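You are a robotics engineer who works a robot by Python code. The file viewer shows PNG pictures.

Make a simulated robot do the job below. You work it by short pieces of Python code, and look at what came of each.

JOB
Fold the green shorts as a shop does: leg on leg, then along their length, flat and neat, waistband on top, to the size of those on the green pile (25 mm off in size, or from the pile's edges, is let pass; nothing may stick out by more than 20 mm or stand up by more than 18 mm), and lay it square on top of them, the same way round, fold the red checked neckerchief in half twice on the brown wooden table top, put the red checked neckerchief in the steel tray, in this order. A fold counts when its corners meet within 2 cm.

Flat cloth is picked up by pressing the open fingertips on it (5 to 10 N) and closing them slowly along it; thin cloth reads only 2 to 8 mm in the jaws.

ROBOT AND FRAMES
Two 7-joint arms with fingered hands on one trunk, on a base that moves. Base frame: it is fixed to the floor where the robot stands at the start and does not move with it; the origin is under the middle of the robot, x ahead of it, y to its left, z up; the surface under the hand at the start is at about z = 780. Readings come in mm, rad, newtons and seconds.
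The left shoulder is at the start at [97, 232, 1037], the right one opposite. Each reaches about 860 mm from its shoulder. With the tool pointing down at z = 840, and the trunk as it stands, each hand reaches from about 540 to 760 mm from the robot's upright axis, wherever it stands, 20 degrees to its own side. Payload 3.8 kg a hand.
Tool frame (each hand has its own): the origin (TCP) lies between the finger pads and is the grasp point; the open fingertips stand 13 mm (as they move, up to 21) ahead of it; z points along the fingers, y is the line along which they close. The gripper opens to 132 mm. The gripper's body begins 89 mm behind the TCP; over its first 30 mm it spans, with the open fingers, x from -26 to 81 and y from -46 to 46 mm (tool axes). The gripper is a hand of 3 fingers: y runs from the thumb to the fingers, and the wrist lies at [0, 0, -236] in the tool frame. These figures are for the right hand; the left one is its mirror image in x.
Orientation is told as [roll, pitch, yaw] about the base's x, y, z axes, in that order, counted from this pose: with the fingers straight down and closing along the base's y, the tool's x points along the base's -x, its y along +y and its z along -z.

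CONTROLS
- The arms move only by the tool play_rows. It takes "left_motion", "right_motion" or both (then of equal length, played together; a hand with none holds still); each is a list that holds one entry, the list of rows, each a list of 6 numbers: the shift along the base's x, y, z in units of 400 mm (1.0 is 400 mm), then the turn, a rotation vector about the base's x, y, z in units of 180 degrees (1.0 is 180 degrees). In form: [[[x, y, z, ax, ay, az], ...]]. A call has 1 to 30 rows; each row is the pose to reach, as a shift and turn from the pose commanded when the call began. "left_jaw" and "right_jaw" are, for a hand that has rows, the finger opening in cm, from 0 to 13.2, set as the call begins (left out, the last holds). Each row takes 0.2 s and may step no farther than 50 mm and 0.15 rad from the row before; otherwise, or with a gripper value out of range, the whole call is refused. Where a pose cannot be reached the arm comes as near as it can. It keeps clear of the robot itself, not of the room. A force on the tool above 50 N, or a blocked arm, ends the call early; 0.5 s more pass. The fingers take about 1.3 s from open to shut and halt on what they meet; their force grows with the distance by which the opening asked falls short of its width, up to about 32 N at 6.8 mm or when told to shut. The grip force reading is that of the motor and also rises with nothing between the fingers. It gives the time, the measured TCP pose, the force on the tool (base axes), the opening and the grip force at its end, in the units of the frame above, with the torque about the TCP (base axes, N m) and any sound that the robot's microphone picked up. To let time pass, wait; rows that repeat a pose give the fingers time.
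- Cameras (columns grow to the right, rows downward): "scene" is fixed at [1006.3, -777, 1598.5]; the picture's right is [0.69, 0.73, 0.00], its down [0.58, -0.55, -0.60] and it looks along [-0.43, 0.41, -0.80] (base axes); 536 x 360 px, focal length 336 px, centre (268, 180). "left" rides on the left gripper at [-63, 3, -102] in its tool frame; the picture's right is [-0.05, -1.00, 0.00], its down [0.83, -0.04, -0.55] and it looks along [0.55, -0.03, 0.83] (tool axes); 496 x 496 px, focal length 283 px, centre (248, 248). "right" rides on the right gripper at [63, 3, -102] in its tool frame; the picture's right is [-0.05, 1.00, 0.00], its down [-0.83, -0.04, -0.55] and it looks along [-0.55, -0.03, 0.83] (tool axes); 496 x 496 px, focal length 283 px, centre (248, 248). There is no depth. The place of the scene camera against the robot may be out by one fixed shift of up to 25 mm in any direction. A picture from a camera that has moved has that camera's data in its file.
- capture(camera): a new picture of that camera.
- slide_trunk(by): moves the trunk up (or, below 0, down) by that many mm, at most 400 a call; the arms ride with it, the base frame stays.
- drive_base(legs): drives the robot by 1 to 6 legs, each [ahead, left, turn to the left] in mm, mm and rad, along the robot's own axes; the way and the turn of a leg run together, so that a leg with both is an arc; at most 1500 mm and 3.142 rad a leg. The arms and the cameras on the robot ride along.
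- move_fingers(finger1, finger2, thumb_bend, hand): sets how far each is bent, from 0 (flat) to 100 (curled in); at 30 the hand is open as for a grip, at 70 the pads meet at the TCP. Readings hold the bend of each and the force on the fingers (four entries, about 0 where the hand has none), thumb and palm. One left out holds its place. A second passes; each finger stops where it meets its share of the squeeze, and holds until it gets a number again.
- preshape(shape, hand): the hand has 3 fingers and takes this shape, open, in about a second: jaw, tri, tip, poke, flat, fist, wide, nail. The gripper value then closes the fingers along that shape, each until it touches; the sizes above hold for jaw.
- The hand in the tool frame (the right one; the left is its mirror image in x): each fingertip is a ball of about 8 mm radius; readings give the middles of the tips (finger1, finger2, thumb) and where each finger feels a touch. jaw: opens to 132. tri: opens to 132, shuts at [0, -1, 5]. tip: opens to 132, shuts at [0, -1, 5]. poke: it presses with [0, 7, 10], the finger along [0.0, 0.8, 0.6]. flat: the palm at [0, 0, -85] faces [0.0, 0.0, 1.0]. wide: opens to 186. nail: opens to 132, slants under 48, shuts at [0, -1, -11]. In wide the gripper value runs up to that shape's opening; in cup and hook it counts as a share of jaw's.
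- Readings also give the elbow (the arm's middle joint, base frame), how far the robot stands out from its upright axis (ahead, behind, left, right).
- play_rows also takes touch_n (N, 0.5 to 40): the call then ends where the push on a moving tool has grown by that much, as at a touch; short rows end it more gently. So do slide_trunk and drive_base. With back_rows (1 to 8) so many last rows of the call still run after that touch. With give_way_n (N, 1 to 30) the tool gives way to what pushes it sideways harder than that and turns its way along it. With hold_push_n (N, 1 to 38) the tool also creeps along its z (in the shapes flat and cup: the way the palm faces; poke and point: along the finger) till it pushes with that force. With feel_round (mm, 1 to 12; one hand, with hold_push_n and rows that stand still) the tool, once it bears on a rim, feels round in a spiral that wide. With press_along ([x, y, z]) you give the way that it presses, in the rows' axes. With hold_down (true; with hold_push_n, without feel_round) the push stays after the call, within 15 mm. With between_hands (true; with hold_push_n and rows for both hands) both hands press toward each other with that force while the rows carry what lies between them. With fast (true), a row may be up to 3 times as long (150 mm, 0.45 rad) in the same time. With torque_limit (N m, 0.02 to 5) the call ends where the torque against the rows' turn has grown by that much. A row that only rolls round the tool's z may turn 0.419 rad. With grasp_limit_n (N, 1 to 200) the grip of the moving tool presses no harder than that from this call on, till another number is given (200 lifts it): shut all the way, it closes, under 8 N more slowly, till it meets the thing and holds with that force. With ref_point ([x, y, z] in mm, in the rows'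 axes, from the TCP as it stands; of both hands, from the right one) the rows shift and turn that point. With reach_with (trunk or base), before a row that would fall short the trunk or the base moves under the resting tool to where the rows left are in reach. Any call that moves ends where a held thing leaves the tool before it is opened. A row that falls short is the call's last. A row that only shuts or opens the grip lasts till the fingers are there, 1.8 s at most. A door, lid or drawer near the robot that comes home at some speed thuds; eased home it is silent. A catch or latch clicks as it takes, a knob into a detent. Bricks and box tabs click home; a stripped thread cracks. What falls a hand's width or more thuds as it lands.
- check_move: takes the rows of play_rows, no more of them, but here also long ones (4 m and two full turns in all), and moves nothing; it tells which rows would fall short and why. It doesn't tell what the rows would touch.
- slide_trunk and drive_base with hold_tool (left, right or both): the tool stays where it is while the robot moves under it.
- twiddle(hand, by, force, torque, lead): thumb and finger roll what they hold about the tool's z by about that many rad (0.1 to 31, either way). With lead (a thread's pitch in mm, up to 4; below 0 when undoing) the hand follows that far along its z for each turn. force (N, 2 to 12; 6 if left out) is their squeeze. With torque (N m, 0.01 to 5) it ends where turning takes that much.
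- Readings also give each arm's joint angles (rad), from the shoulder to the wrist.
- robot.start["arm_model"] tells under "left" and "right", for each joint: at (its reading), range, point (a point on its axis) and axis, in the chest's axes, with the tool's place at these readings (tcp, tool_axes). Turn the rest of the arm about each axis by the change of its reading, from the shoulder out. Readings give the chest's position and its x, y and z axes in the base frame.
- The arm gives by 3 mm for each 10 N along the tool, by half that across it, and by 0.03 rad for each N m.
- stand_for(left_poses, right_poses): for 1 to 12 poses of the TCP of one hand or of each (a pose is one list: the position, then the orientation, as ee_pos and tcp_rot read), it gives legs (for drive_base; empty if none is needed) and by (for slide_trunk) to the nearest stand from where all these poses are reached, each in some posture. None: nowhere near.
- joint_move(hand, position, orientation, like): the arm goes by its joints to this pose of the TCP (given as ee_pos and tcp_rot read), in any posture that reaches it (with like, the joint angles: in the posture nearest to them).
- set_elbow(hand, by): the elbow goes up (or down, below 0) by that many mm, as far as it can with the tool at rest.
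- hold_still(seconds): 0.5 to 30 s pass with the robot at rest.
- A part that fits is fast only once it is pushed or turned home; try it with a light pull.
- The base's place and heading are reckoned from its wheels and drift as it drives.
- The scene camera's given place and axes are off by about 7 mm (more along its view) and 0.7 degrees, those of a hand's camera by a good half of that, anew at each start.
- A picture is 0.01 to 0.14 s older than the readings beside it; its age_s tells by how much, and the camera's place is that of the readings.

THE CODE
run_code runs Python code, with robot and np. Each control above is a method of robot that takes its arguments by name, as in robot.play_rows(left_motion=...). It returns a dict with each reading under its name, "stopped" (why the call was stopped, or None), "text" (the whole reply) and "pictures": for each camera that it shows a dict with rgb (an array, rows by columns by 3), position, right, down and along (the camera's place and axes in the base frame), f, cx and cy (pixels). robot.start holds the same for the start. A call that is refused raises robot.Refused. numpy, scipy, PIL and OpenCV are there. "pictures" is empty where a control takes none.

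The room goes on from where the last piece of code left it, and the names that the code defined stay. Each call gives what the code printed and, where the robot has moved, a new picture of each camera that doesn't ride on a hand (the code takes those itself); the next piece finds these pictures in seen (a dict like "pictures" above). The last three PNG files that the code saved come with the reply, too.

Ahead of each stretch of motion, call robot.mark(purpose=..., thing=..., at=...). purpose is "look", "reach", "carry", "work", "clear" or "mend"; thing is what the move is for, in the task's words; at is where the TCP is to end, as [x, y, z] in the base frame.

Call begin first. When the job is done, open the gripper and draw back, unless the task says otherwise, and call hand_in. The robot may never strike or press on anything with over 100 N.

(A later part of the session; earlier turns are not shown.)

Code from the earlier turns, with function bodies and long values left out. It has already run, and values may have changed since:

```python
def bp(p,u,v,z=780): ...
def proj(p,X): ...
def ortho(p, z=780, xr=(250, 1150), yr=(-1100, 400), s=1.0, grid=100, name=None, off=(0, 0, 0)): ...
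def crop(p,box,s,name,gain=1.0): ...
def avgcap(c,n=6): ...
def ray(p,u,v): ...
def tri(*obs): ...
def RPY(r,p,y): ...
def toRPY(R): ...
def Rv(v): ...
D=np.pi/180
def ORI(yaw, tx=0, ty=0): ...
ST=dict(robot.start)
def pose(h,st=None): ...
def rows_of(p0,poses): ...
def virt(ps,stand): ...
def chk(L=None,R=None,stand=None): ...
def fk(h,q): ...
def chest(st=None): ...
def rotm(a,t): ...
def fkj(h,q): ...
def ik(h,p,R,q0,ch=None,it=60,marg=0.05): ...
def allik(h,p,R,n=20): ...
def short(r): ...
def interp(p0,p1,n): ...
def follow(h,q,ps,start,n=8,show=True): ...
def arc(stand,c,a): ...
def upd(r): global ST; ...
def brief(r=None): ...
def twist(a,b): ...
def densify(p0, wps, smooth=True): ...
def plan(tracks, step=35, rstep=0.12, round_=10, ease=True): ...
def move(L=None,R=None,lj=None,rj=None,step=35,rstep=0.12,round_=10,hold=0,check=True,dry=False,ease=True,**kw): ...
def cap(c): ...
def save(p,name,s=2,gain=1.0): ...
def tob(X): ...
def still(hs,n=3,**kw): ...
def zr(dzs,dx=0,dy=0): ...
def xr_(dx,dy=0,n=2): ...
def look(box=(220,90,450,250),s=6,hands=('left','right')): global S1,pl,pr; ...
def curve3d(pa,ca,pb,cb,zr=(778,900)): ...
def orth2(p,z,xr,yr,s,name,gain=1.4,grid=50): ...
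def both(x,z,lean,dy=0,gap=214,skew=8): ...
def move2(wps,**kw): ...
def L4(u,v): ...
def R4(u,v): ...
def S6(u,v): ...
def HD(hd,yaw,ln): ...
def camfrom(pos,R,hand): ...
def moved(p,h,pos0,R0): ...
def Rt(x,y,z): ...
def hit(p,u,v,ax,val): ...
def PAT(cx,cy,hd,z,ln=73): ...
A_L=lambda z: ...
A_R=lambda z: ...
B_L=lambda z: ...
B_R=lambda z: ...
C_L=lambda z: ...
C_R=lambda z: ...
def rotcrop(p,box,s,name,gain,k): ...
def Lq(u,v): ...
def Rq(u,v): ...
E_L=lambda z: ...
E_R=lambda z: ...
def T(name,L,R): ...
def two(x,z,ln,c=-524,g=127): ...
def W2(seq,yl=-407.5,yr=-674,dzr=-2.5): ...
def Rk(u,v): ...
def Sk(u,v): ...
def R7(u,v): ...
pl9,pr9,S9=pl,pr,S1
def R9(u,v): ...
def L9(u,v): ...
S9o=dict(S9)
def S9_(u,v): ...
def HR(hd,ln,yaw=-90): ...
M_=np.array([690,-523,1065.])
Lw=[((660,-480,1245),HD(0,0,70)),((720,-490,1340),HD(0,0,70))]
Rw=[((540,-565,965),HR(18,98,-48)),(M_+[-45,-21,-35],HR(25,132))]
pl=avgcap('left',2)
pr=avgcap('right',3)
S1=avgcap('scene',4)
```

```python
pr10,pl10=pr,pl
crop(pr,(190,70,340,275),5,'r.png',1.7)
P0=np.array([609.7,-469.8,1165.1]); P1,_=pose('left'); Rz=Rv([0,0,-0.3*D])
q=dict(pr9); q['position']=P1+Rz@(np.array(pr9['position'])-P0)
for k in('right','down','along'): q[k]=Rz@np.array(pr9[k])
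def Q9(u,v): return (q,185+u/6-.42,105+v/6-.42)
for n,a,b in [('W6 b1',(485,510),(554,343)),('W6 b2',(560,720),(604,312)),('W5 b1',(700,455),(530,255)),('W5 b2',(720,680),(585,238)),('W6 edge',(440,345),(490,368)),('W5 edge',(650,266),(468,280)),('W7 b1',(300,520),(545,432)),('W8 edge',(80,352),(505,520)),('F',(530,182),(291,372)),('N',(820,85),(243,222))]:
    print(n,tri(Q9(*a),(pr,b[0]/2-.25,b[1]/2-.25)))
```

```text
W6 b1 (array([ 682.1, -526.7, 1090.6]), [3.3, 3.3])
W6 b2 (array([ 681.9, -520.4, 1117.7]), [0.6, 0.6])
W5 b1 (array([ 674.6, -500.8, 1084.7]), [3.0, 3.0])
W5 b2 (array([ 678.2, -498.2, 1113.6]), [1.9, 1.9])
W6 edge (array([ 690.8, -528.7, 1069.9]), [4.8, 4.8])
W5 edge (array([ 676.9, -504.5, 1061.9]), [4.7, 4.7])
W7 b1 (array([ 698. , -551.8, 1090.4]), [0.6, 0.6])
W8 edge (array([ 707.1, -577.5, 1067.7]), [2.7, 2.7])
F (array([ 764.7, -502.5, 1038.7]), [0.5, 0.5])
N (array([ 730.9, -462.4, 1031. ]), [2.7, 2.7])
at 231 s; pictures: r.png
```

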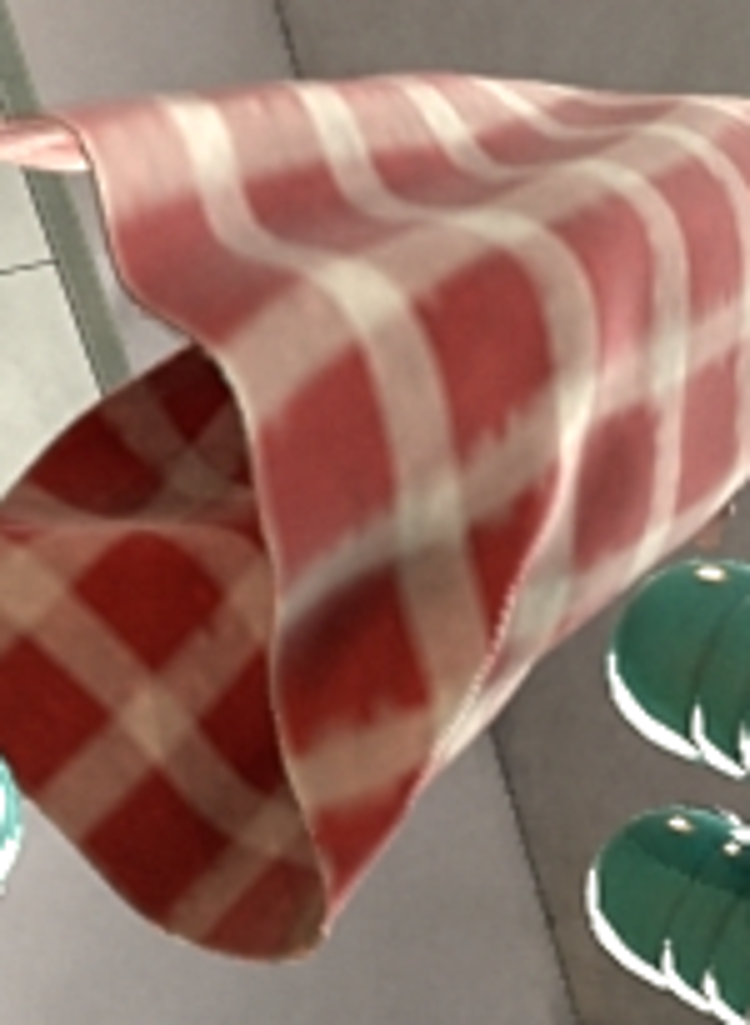

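```python
def C10(u,v): return (pr10,190+u/5-.4,70+v/5-.4)
X={}
for n,a,b in [('61',(490,515),(432,520)),('62',(560,720),(572,420)),('63',(560,925),(668,365)),('51',(700,455),(357,285)),('52',(722,680),(490,228)),('6e',(442,343),(280,615)),('5e',(650,266),(235,385)),('71',(305,525),(455,735)),('7e',(265,375),(300,785))]:
    X[n],res=tri(Q9(*a),C10(*b)); print(n,X[n],res)
```

```text
61 [ 683.4 -526.9 1091. ] [2.2, 2.2]
62 [ 679.8 -520.2 1117.6] [1.3, 1.3]
63 [ 685.9 -518.4 1147.6] [2.4, 2.4]
51 [ 677.5 -499.6 1084.8] [3.1, 3.1]
52 [ 682.1 -495.6 1114.4] [2.8, 2.8]
6e [ 690.6 -531.2 1069.1] [2.0, 2.0]
5e [ 675.7 -506.7 1061.9] [3.0, 3.0]
71 [ 689.9 -552.6 1090.6] [0.0, 0.0]
7e [ 702.1 -553.7 1071.6] [1.9, 1.9]
at 231 s; pictures: none, as the robot has not moved
```

```python
Gr=Rv(np.array([np.cos(20*D),np.sin(20*D),0])*-10*D)@HR(20,138)
tg=np.array([683.2,-522.9,1087])-5*Gr[:,2]; print(tg,Gr[:,2])
robot.mark(purpose='mend',thing='red checked neckerchief',at=tg.tolist())
r=move(R=[(tg+[-6,-5,-24],Gr),(tg,Gr)],step=16,rj=4.0)
pl=avgcap('left',2); pr=avgcap('right',3)
crop(pr,(130,70,380,300),4,'r.png',1.6); crop(pl,(180,330,320,470),7,'l.png',1.6)
```

```text
[ 680.27679575 -524.6505974  1083.34072607] [0.58464085 0.35011948 0.73185479]
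stopped: None | t 232.5 []
left [720.2, -490.4, 1340.0] [  0.8 -70.   -1. ] F [-1.1, 0.7, 0.2] open 0.0 gf 20.6 ff [0.1, 0.1, 0.1, 0.1, 0.0, 0.0] q [ 2.77  0.61 -1.36  0.68 -1.98  1.19 -0.89]
right [680.1, -524.9, 1084.0] [138.  -10.  -70.1] F [-3.1, 3.4, 1.0] open 39.2 gf 0.0 ff [0.0, 0.0, 0.0, 0.0, 0.0, 0.0] q [ 1.85  0.7  -1.4   1.35 -1.28 -1.13  2.28]
base [-31.0, -559.6, 0.019] chest [17.3, -554.3, 1025.5]
at 233 s; pictures: scene, r.png, l.png
```

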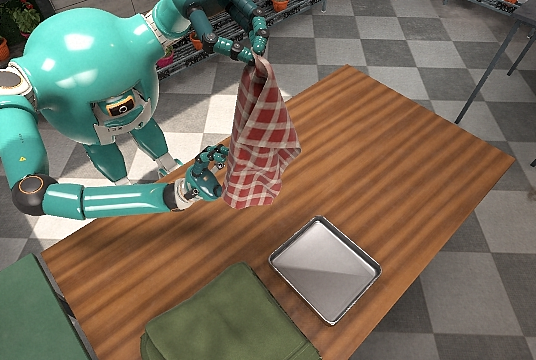

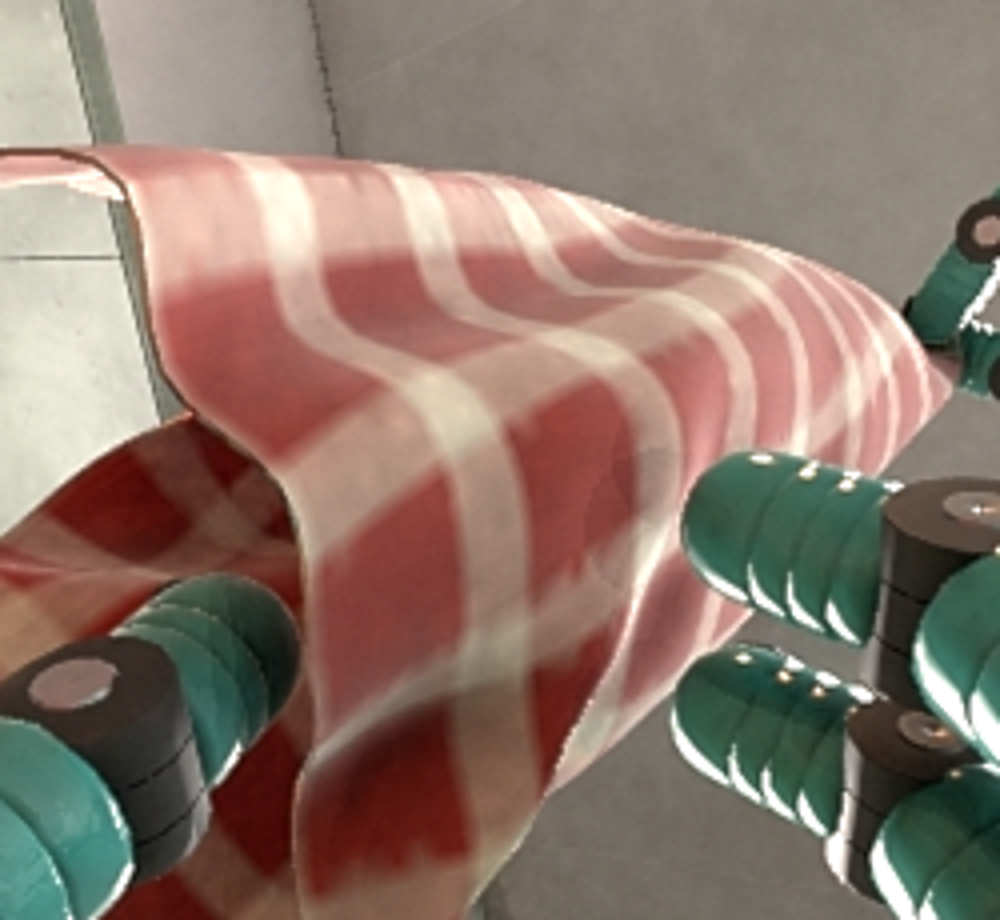

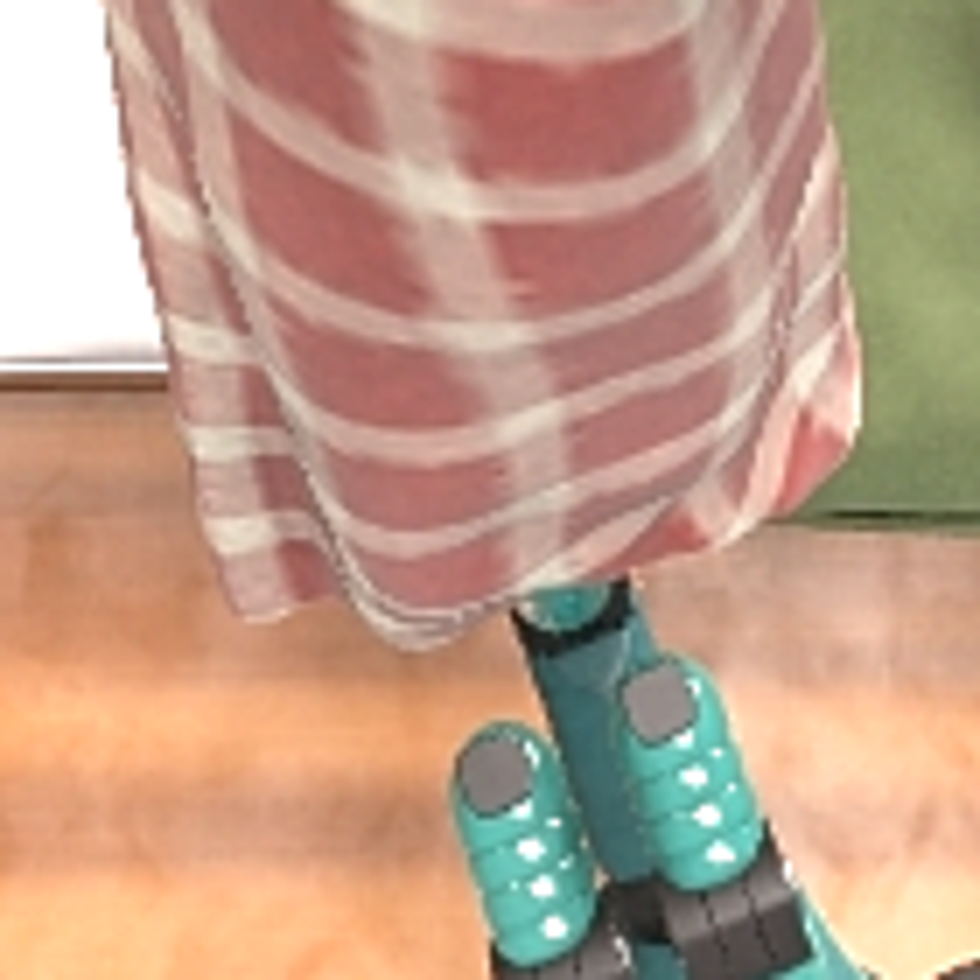

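```python
pr11=pr; P,Rm=pose('right')
def C11(u,v): return (pr11,130+u/4-.38,70+v/4-.38)
for n,c,b,a in [('61',(493,652),(432,520),(490,515)),('51',(455,410),(357,285),(700,455)),('6e',(308,765),(280,615),(442,343)),('5e',(297,515),(235,385),(650,266)),('62',(650,545),(572,420),(560,720))]:
    x,res=tri(C11(*c),C10(*b)); x2,res2=tri(C11(*c),C10(*b),Q9(*a)); print(n,x,res,(Rm.T@(x-P)).round(1),'|',(Rm.T@(x2-P)).round(1),res2)
for t in ST['right_fingertips']:
    u,v=proj(pr,P+Rm@np.array(t))[:2]; print(((u-130+.38)*4).round(),((v-70+.38)*4).round())
```

```text
61 [ 687.7 -525.2 1095.4] [0.6, 0.6] [-4.8  2.  12.7] | [-3.9  1.8  7.9] [1.5, 1.7, 3.0]
51 [ 671.4 -498.1 1079.7] [0.7, 0.7] [28.5 -0.3  1.1] | [24.6 -1.2  8.3] [1.0, 2.6, 3.6]
6e [ 685.4 -528.8 1064.9] [1.0, 1.0] [ -2.1 -15.9 -12.2] | [ -6.9 -17.6  -6.1] [0.7, 2.1, 2.1]
5e [ 669.9 -504.6 1057.8] [0.6, 0.6] [ 26.8 -12.7 -18.1] | [ 22.6 -14.4 -11.6] [1.2, 2.5, 3.5]
62 [ 684.7 -518.8 1124.4] [0.3, 0.3] [-2.9 22.4 34.4] | [-0.8 21.5 27. ] [1.6, 0.7, 2.1]
[751. 293.] 187.0
[726. 487.] 244.0
[209. 420.] 217.0
at 233 s; pictures: none, as the robot has not moved
```

```python
r=still(('right',),7,right_jaw=0,grasp_limit_n=12); print(ST['right_fingertips'])
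pl=avgcap('left',2); pr=avgcap('right',3)
crop(pr,(130,70,380,300),4,'r.png',1.6); crop(pl,(180,330,320,470),7,'l.png',1.6)
```

```text
stopped: None | t 235.1 []
left [720.2, -490.4, 1340.0] [  0.8 -70.   -1. ] F [-1.0, 0.8, 0.2] open 0.0 gf 19.7 ff [0.1, 0.0, 0.0, 0.0, 0.0, 0.0] q [ 2.77  0.61 -1.36  0.68 -1.98  1.19 -0.89]
right [679.9, -525.0, 1083.7] [138.  -10.  -70.1] F [-3.2, 3.5, 1.3] open 0.0 gf 12.5 ff [0.1, 0.0, 0.1, 0.0, 0.0, 0.0] q [ 1.85  0.7  -1.4   1.35 -1.28 -1.13  2.28]
base [-31.0, -559.6, 0.019] chest [17.3, -554.4, 1025.5]
[[11.4, 3.5, 6.0], [-12.4, 2.9, 5.5], [-0.6, -5.6, 5.0]]
at 236 s; pictures: scene, r.png, l.png
```

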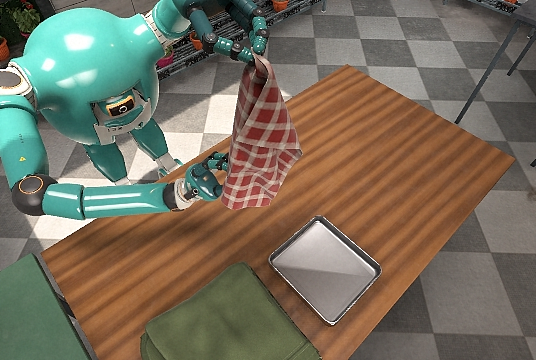

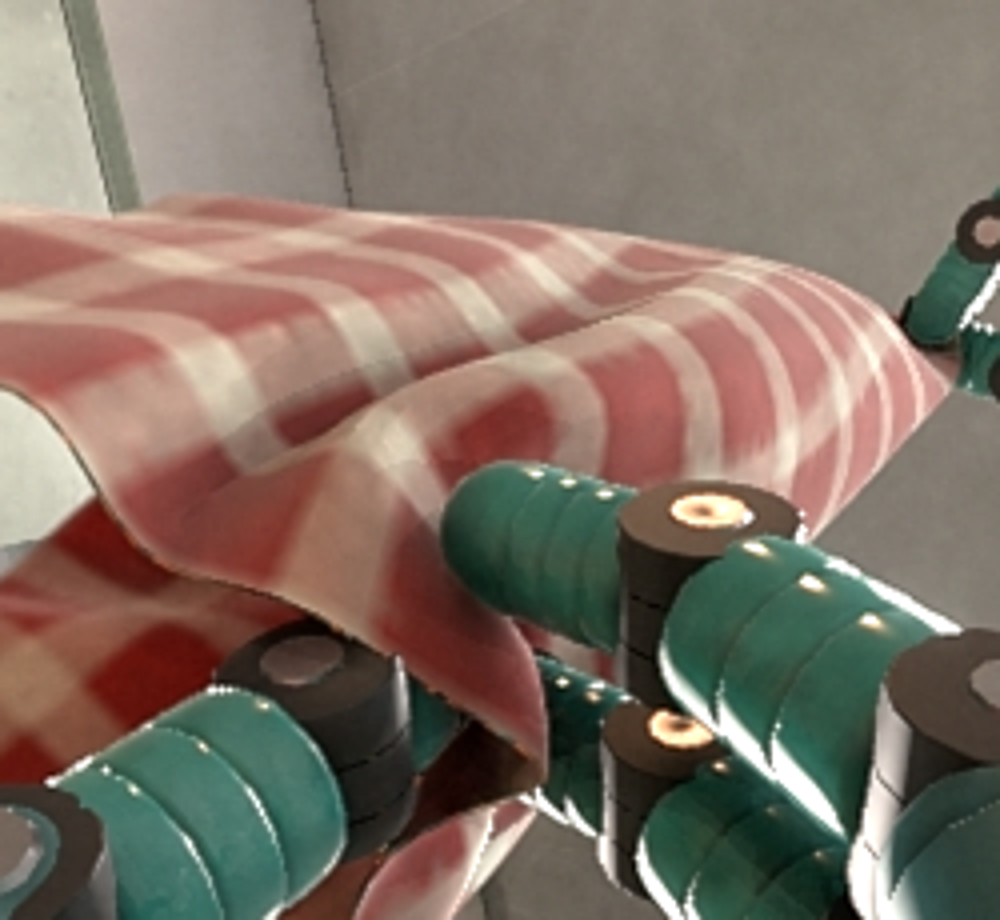

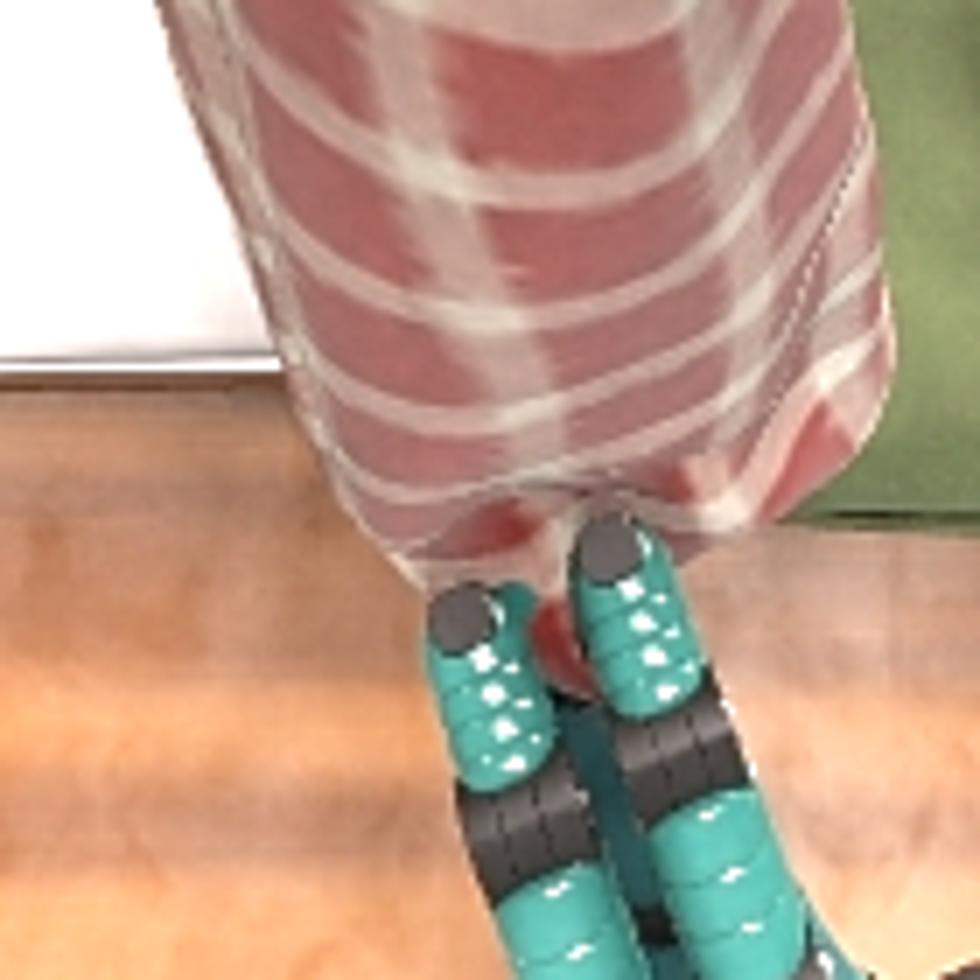

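```python
from scipy.spatial.transform import Slerp, Rotation as Rot
PL0,RL0=pose('left'); PR0,RR0=pose('right')
RL1=HD(0,90,55); RR1=HR(90,65)
sl=Slerp([0,1],Rot.from_matrix([RL0,RL1])); sr=Slerp([0,1],Rot.from_matrix([RR0,RR1]))
pL0=PL0+5*RL0[:,2]; pR0=PR0+5*RR0[:,2]; d0=pR0-pL0; print(np.linalg.norm(d0))
pL1=np.array([655,-407,965.]); u0=d0/np.linalg.norm(d0); u1=np.array([0,-1,-0.01])
Lw=[];Rw=[]
for s in np.linspace(0,1,7)[1:]:
    om=np.arccos(u0@u1); u=(np.sin((1-s)*om)*u0+np.sin(s*om)*u1)/np.sin(om)
    pL=pL0+(pL1-pL0)*s; pR=pL+u*253
    a,b=sl(s).as_matrix(),sr(s).as_matrix()
    Lw.append((pL-5*a[:,2],a)); Rw.append((pR-5*b[:,2],b)); print(pL.round(),pR.round(),(pR-241*b[:,2]).round(),np.degrees(np.arccos(-u@b[:,2])).round())
move(L=Lw,R=Rw,step=20,round_=3,dry=True)
```

```text
256.54650009814037
[ 713. -477. 1276.] [ 674. -567. 1043.] [ 527. -700.  907.] 36.0
[ 702. -463. 1214.] [ 667. -607. 1009.] [ 527. -781.  919.] 38.0
[ 690. -449. 1152.] [ 662. -638.  986.] [ 542. -843.  948.] 37.0
[ 678. -435. 1089.] [ 659. -658.  973.] [ 571. -882.  986.] 35.0
[ 667. -421. 1027.] [ 657. -666.  966.] [ 610. -894. 1027.] 30.0
[ 655. -407.  965.] [ 655. -660.  962.] [ 655. -878. 1064.] 26.0
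CHECK 21 rows: right hand would fall short: row 9, 10, 11, 12, 13, 14, 15, 16, 17, 18, 19, 20, 21 (row 9: joint 7 at its end (1 is at the shoulder); short by 7.0 mm and 0.052 rad; another posture of the arm reaches the last pose; with reach_with the robot looks for a place from which the rows are in reach)
at 239 s; pictures: scene
```

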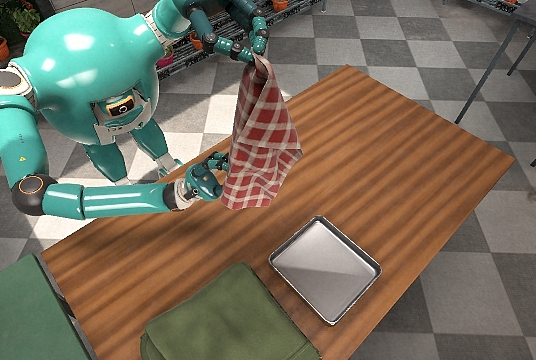

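```python
def RRf(dev,roll,hd=90):
    # hand axis 'dev' degrees off the fold line (heading hd) toward the thumb side; thumb side 'roll' degrees from straight down toward the far side
    o=np.array([np.sin(roll*D),0,-np.cos(roll*D)]); m=np.array([0,1.,0])
    z=np.cos(dev*D)*m+np.sin(dev*D)*o; y=-(np.cos(dev*D)*o-np.sin(dev*D)*m); x=np.cross(y,z)
    return Rv([0,0,(hd-90)*D])@np.array([x,y,z]).T
def swing(RR1,hd=90,pL1=(655,-407,965.),pw=1.0):
    RL1=HD(hd-90,90,55)
    sl=Slerp([0,1],Rot.from_matrix([RL0,RL1])); sr=Slerp([0,1],Rot.from_matrix([RR0,RR1]))
    u1=np.array([-np.cos(hd*D),-np.sin(hd*D),0]); Lw=[];Rw=[];dv=[]
    for s in np.linspace(0,1,7)[1:]:
        om=np.arccos(u0@u1); u=(np.sin((1-s)*om)*u0+np.sin(s*om)*u1)/np.sin(om)
        pL=pL0+(np.array(pL1)-pL0)*s; pR=pL+u*253
        a,b=sl(s).as_matrix(),sr(s**pw).as_matrix()
        Lw.append((pL-5*a[:,2],a)); Rw.append((pR-5*b[:,2],b)); dv.append(int(np.degrees(np.arccos(-u@b[:,2]))))
    return Lw,Rw,dv
for dev,roll in ((35,0),(45,0),(42,30),(50,30),(45,45),(55,35)):
  for pw in (1,0.7):
    RR1=RRf(dev,roll); Lw,Rw,dv=swing(RR1,pw=pw)
    Lw.append(((510,-407,815),HD(0,90,52))); Rw.append((np.array([514,-660,812])-5*RR1[:,2],RR1))
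    rows=plan({'left':Lw,'right':Rw},30,0.12,3); c=robot.check_move(left_motion=[rows['left']],right_motion=[rows['right']])
    print(dev,roll,pw,dv,len(rows['left']),short(c)[:200])
```

```text
35 0 1 [36, 40, 41, 40, 38, 34] 23 right hand would fall short: row 7, 8, 9, 10, 11, 12, 13, 14, 15, 16, 17, 18, 19, 20, 21, 22, 23 (row 7: joint 7 at its end (1 is at the shoulder); short by 8.0 mm and 0.052 rad; another posture of th
35 0 0.7 [45, 49, 48, 45, 40, 34] 24 right hand would fall short: row 7, 8, 9, 10, 11, 12, 13, 14, 15, 16, 17, 18, 19, 20, 21, 22, 23, 24 (row 7: joint 7 at its end (1 is at the shoulder); short by 6.0 mm and 0.035 rad; another posture o
45 0 1 [38, 43, 46, 47, 46, 45] 24 right hand would fall short: row 8, 9, 10, 11, 12, 13, 14, 15, 16, 17, 18, 19, 20, 21, 22, 23, 24 (row 8: joint 7 at its end (1 is at the shoulder); short by 14.0 mm and 0.105 rad; another posture of 
45 0 0.7 [48, 53, 55, 53, 49, 45] 25 every row is in reach
42 30 1 [35, 39, 41, 43, 43, 41] 22 right hand would fall short: row 10, 11, 12, 13, 14, 15, 16, 17, 18, 19, 20, 21 (row 10: joint 3, 7 at its end (1 is at the shoulder); short by 8.0 mm and 0.122 rad; another posture of the arm reaches
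42 30 0.7 [43, 47, 48, 48, 45, 41] 24 right hand would fall short: row 10, 11, 12, 13, 14, 15, 16, 17, 18, 19, 20, 21, 22, 23 (row 10: joint 3, 7 at its end (1 is at the shoulder); short by 10.0 mm and 0.087 rad; another posture of the ar
50 30 1 [36, 41, 45, 48, 49, 50] 22 right hand would fall short: row 10, 11, 12, 13, 14, 15, 16, 17, 18, 19, 20 (row 10: joint 3, 7 at its end (1 is at the shoulder); short by 5.0 mm and 0.07 rad; another posture of the arm reaches the 
50 30 0.7 [45, 51, 53, 54, 52, 50] 24 every row is in reach
45 45 1 [34, 38, 40, 43, 44, 44] 22 right hand would fall short: row 13, 14, 15, 16 (row 13: joint 3, 7 at its end (1 is at the shoulder); short by 1.0 mm and 0.122 rad; another posture of the arm reaches the last pose; with reach_with 
45 45 0.7 [42, 45, 47, 47, 46, 44] 23 right hand would fall short: row 13, 14, 15, 16, 17 (row 13: joint 3, 7 at its end (1 is at the shoulder); short by 3.0 mm and 0.087 rad; another posture of the arm reaches the last pose; with reach_w
55 35 1 [37, 42, 47, 51, 53, 54] 23 every row is in reach
55 35 0.7 [46, 52, 55, 57, 56, 54] 24 every row is in reach
at 242 s; pictures: scene
```

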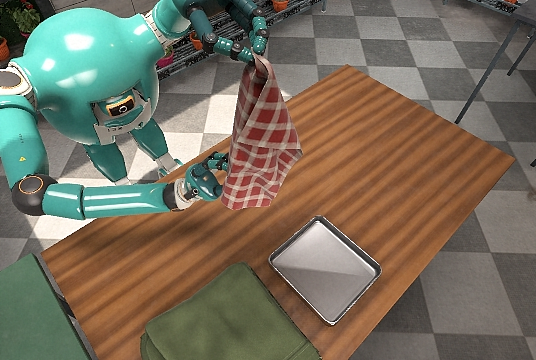

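```python
RR1=RRf(50,28); Lw,Rw,dv=swing(RR1,pw=0.68)
robot.mark(purpose='work',thing='red checked neckerchief',at=[651,-407,968])
r=move(L=Lw,R=Rw,step=19,rstep=0.1,round_=3)
if r is not None:
    pl=avgcap('left',2); pr=avgcap('right',2); S1=avgcap('scene',3)
    save(pl,'l.png',2,1.2); save(pr,'r.png',2,1.2); crop(S1,(120,130,300,290),6,'s.png',1.0)
```

```text
stopped: None | t 247.8 []
left [651.1, -407.1, 967.5] [-55.    0.1  90.4] F [2.0, 1.4, 3.2] open 0.0 gf 19.9 ff [0.0, 0.0, 0.0, 0.0, 0.1, 0.0] q [ 2.09  1.14 -1.28  1.89 -2.31  1.3   1.33]
right [652.7, -663.5, 968.3] [ 39.8 -28.    0. ] F [-1.0, 1.5, 0.7] open 0.0 gf 11.9 ff [0.1, 0.1, 0.1, 0.1, 0.1, 0.1] q [ 1.83  1.13 -0.85  1.41 -1.35  1.12  2.07]
base [-31.0, -559.6, 0.019] chest [16.8, -554.3, 1026.8]
at 248 s; pictures: scene, l.png, r.png, s.png
```

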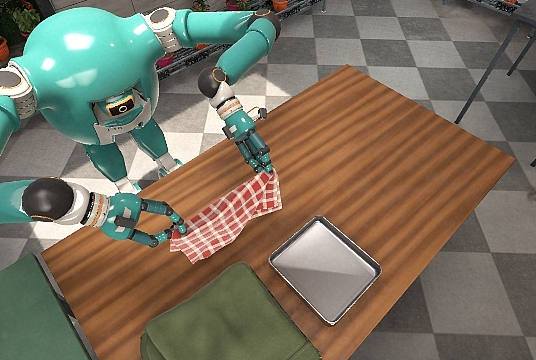

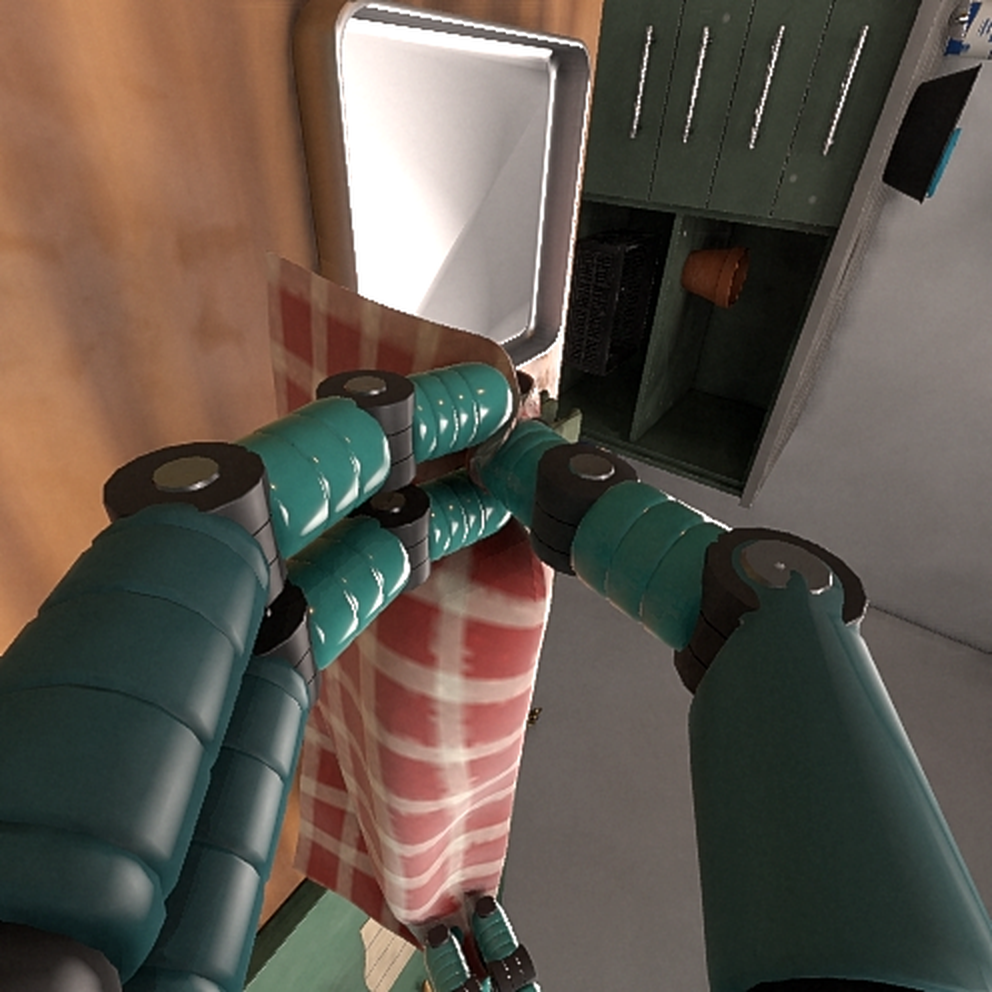

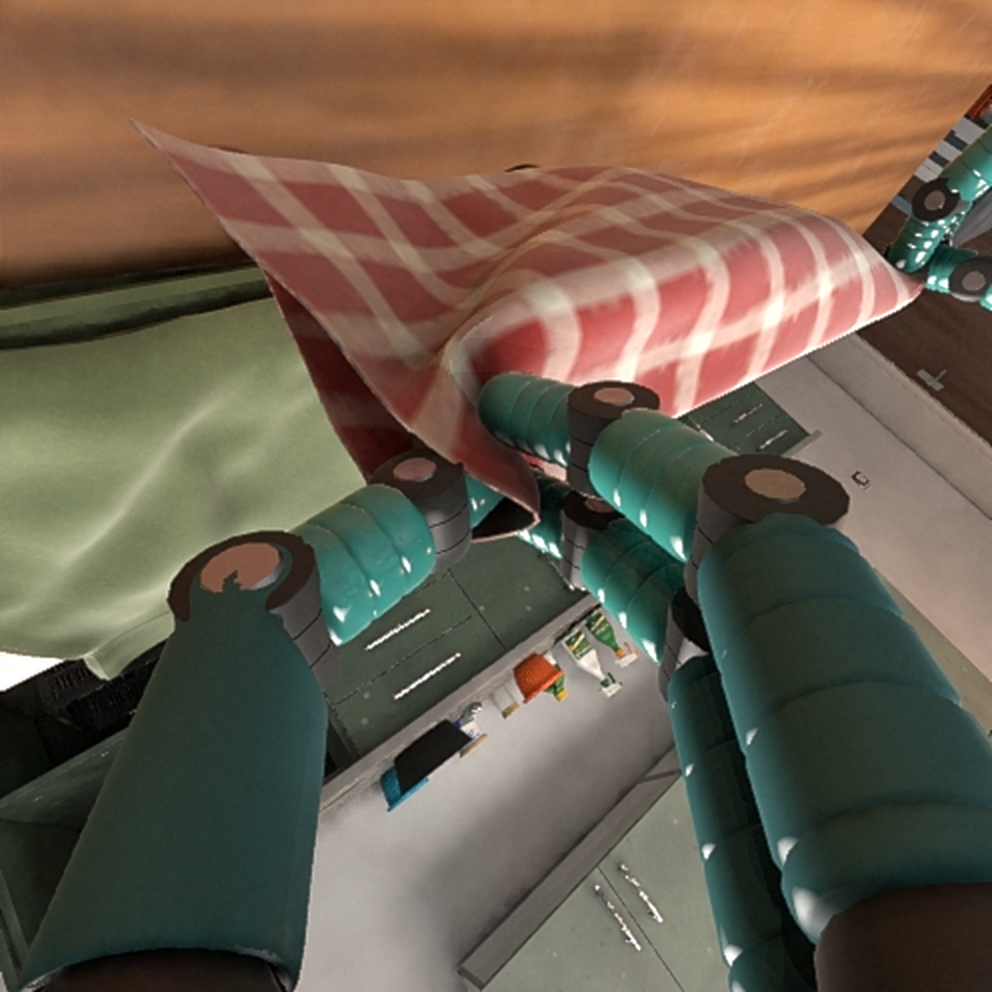

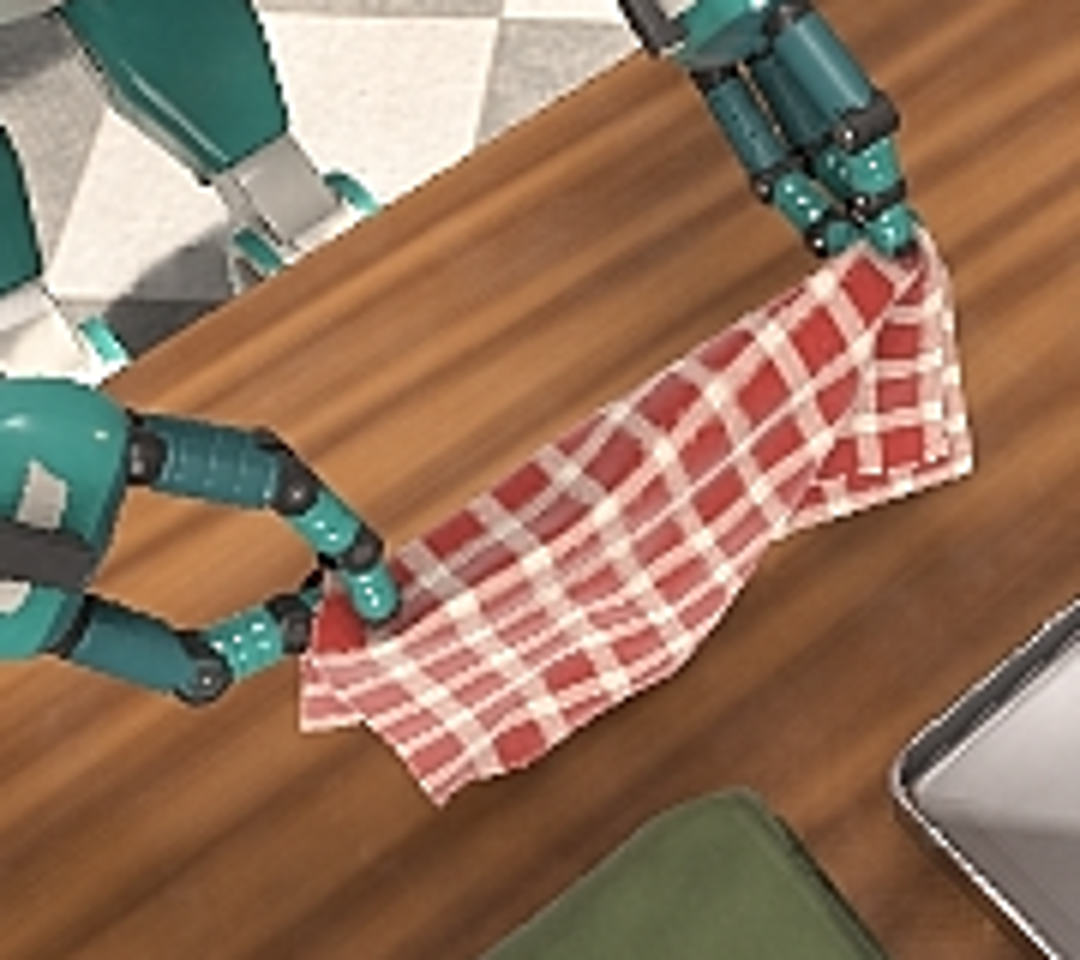

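```python
pl=avgcap('left',2); pr=avgcap('right',2); S1=avgcap('scene',3)
print(pose('left')[0],pose('right')[0],ST['left_opening'],ST['right_opening'],ST['left_finger_force'],ST['right_finger_force'])
So=dict(S1); So['position']=np.array(S1['position'])+np.array([18,14,0])
def Sc(u,v): return (So,120+u/6-.42,130+v/6-.42)
print('N',tri((pr,65,60),Sc(303,730)),tri((pl,147,436),Sc(303,730)))
print('near-left',tri((pl,135,126),Sc(972,470)))
for z in (810,820,830,840): print(z,'F',bp(*Sc(440,805),z).round(),'far-left',bp(*Sc(950,455),z).round())
crop(S1,(150,150,300,280),7,'s.png',1.0)
```

```text
[ 651.1 -407.1  967.5] [ 652.7 -663.5  968.3] 0.0 0.0 19.9 11.9
N (array([ 626.5, -697.8,  878.1]), [2.3, 2.3]) (array([ 626.9, -697.4,  867. ]), [5.6, 5.6])
near-left (array([ 700.6, -397.3,  823.2]), [7.8, 7.8])
810 F [ 656. -672.  810.] far-left [ 679. -400.  810.]
820 F [ 661. -673.  820.] far-left [ 683. -405.  820.]
830 F [ 666. -674.  830.] far-left [ 688. -409.  830.]
840 F [ 670. -675.  840.] far-left [ 692. -414.  840.]
at 248 s; pictures: s.png
```

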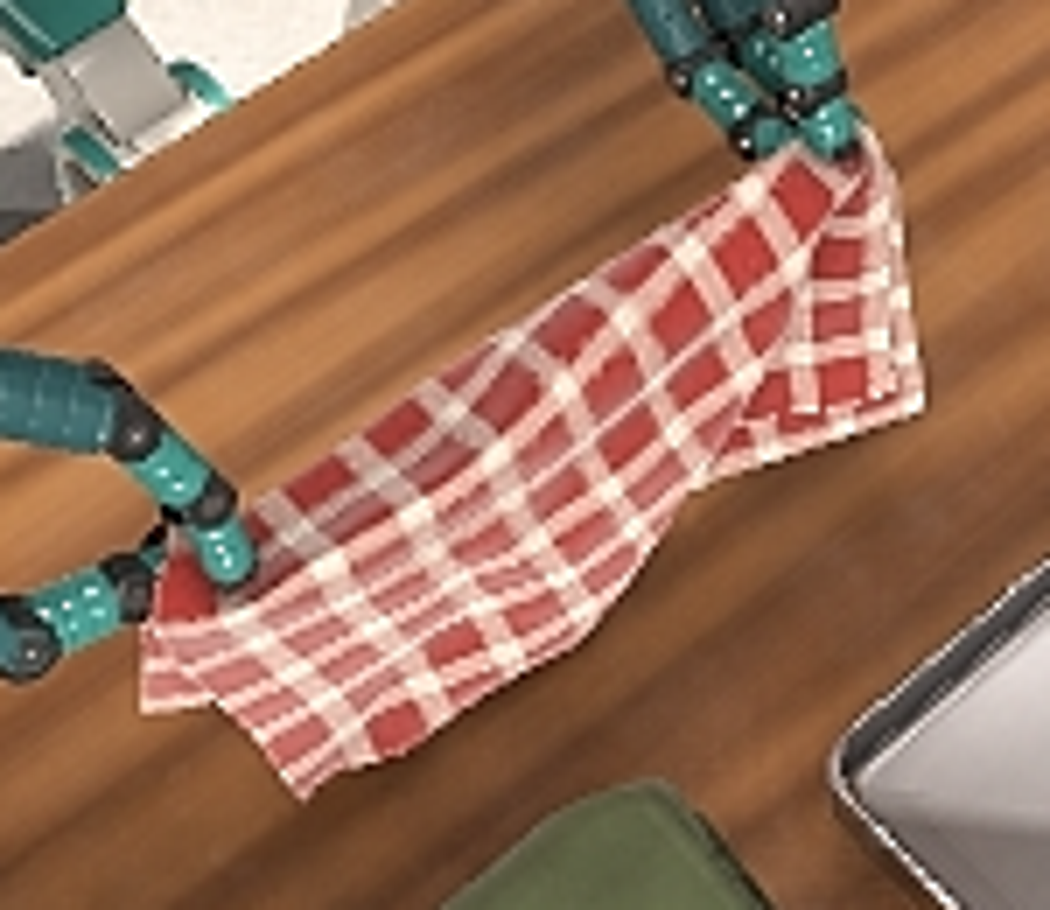

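```python
seq=[(668,940,57),(640,908,57),(600,866,56),(552,829,53),(497,812,49)]
Lw=[((x,-405,z),HD(0,90,ln)) for x,z,ln in seq]
Rw=[((x+2,-666.5,z-(0 if i<3 else 4)),RR1) for i,(x,z,ln) in enumerate(seq)]
robot.mark(purpose='work',thing='red checked neckerchief',at=[497,-405,812])
r=move(L=Lw,R=Rw,step=16)
if r is not None:
    pl=avgcap('left',2); pr=avgcap('right',2); S1=avgcap('scene',4)
    save(pl,'l.png',2,1.2); save(pr,'r.png',2,1.2); crop(S1,(120,130,300,290),6,'s.png',1.0)
```

```text
stopped: None | t 252.1 []
left [496.8, -404.8, 812.4] [-49.1   0.1  89.6] F [2.1, 0.9, 3.2] open 0.0 gf 20.2 ff [0.1, 0.1, 0.0, 0.1, 0.0, 0.0] q [ 1.81  1.19 -1.4   2.41 -2.6   1.51  1.73]
right [499.9, -666.0, 808.1] [ 40.2 -27.8  -0.1] F [-1.0, 1.6, 0.7] open 0.0 gf 12.0 ff [0.0, 0.0, 0.0, 0.0, 0.1, 0.1] q [ 1.35  1.41 -0.88  2.11 -1.68  0.68  2.43]
base [-31.0, -559.6, 0.019] chest [17.1, -554.1, 1025.6]
at 252 s; pictures: scene, l.png, r.png, s.png
```

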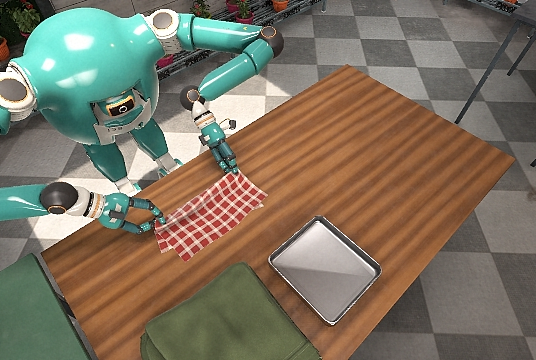

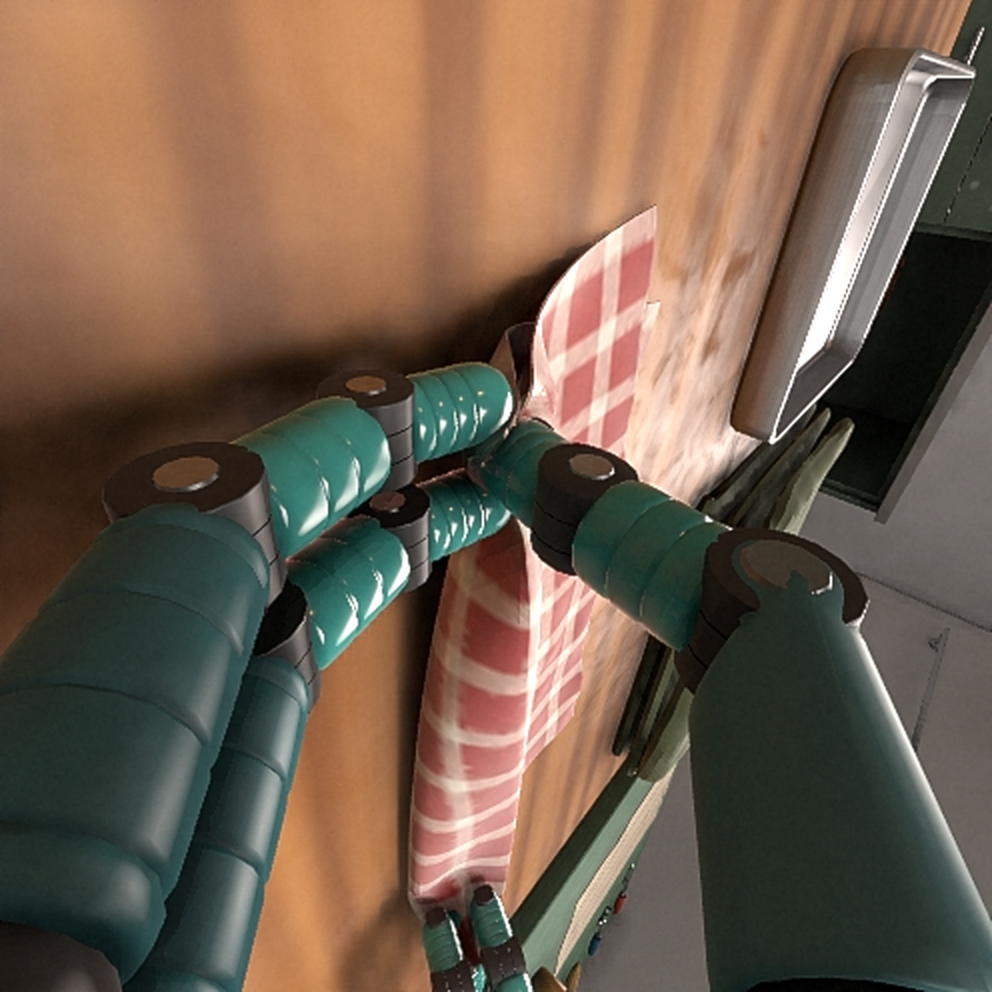

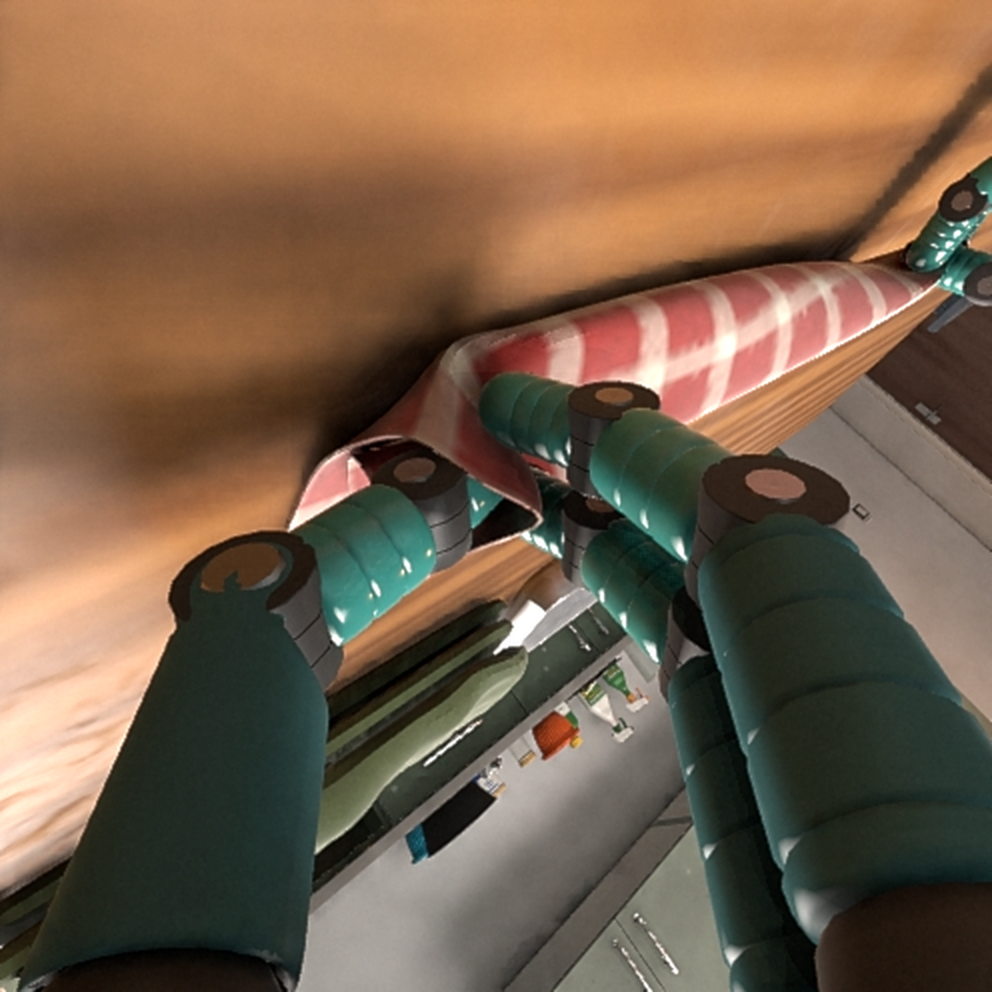

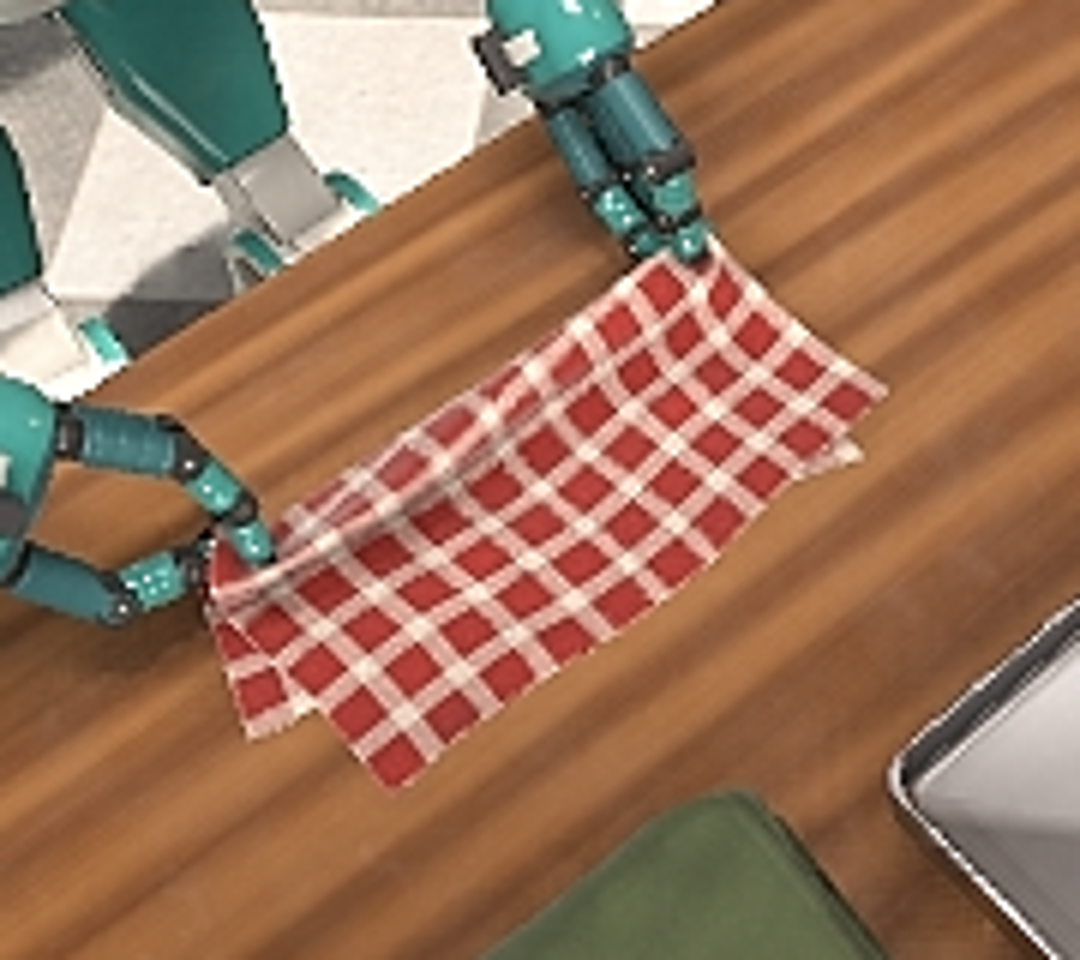

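```python
S1=avgcap('scene',10); So=dict(S1); So['position']=np.array(S1['position'])+np.array([18,14,0])
orth2(So,783,(460,680),(-730,-350),3,'o1.png',1.1,grid=20*2.5)
for n,(u,v) in dict(N=(250,740),F=(397,795),nl=(862,460),fl=(888,390)).items(): print(n,bp(So,120+u/6-.42,130+v/6-.42,783).round())
print(bp(pl,328,103,785).round(),bp(pl,329.5,152,783).round())
crop(pr,(120,150,300,300),6,'r.png',1.4)
```

```text
Traceback (most recent call last):
  File "code127", line 3, in <module>
    orth2(So,783,(460,680),(-730,-350),3,'o1.png',1.1,grid=20*2.5)
    ~~~~~^^^^^^^^^^^^^^^^^^^^^^^^^^^^^^^^^^^^^^^^^^^^^^^^^^^^^^^^^
  File "code55", line 3, in orth2
    im=ortho(p,z=z,xr=xr,yr=yr,s=s,grid=grid); Image.fromarray(np.clip(np.array(im)*gain,0,255).astype('u1')).save(name)
  File "code2", line 23, in ortho
    for x in range(int(np.ceil(xr[0]/grid))*grid,xr[1]+1,grid):
             ~~~~~^^^^^^^^^^^^^^^^^^^^^^^^^^^^^^^^^^^^^^^^^^^^
TypeError: 'float' object cannot be interpreted as an integer
at 252 s; pictures: none, as the robot has not moved
```

```python
orth2(So,783,(460,680),(-730,-350),3,'o1.png',1.1,grid=50)
for n,(u,v) in dict(N=(250,740),F=(397,795),nl=(862,460),fl=(888,390)).items(): print(n,bp(So,120+u/6-.42,130+v/6-.42,783).round())
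print(bp(pl,328,103,785).round(),bp(pl,329.5,152,783).round())
crop(pr,(120,150,300,300),6,'r.png',1.4)
```

```text
N [ 563. -711.  783.]
F [ 628. -679.  783.]
nl [ 640. -420.  783.]
fl [ 619. -383.  783.]
[ 603. -363.  785.] [ 624. -398.  783.]
at 252 s; pictures: o1.png, r.png
```

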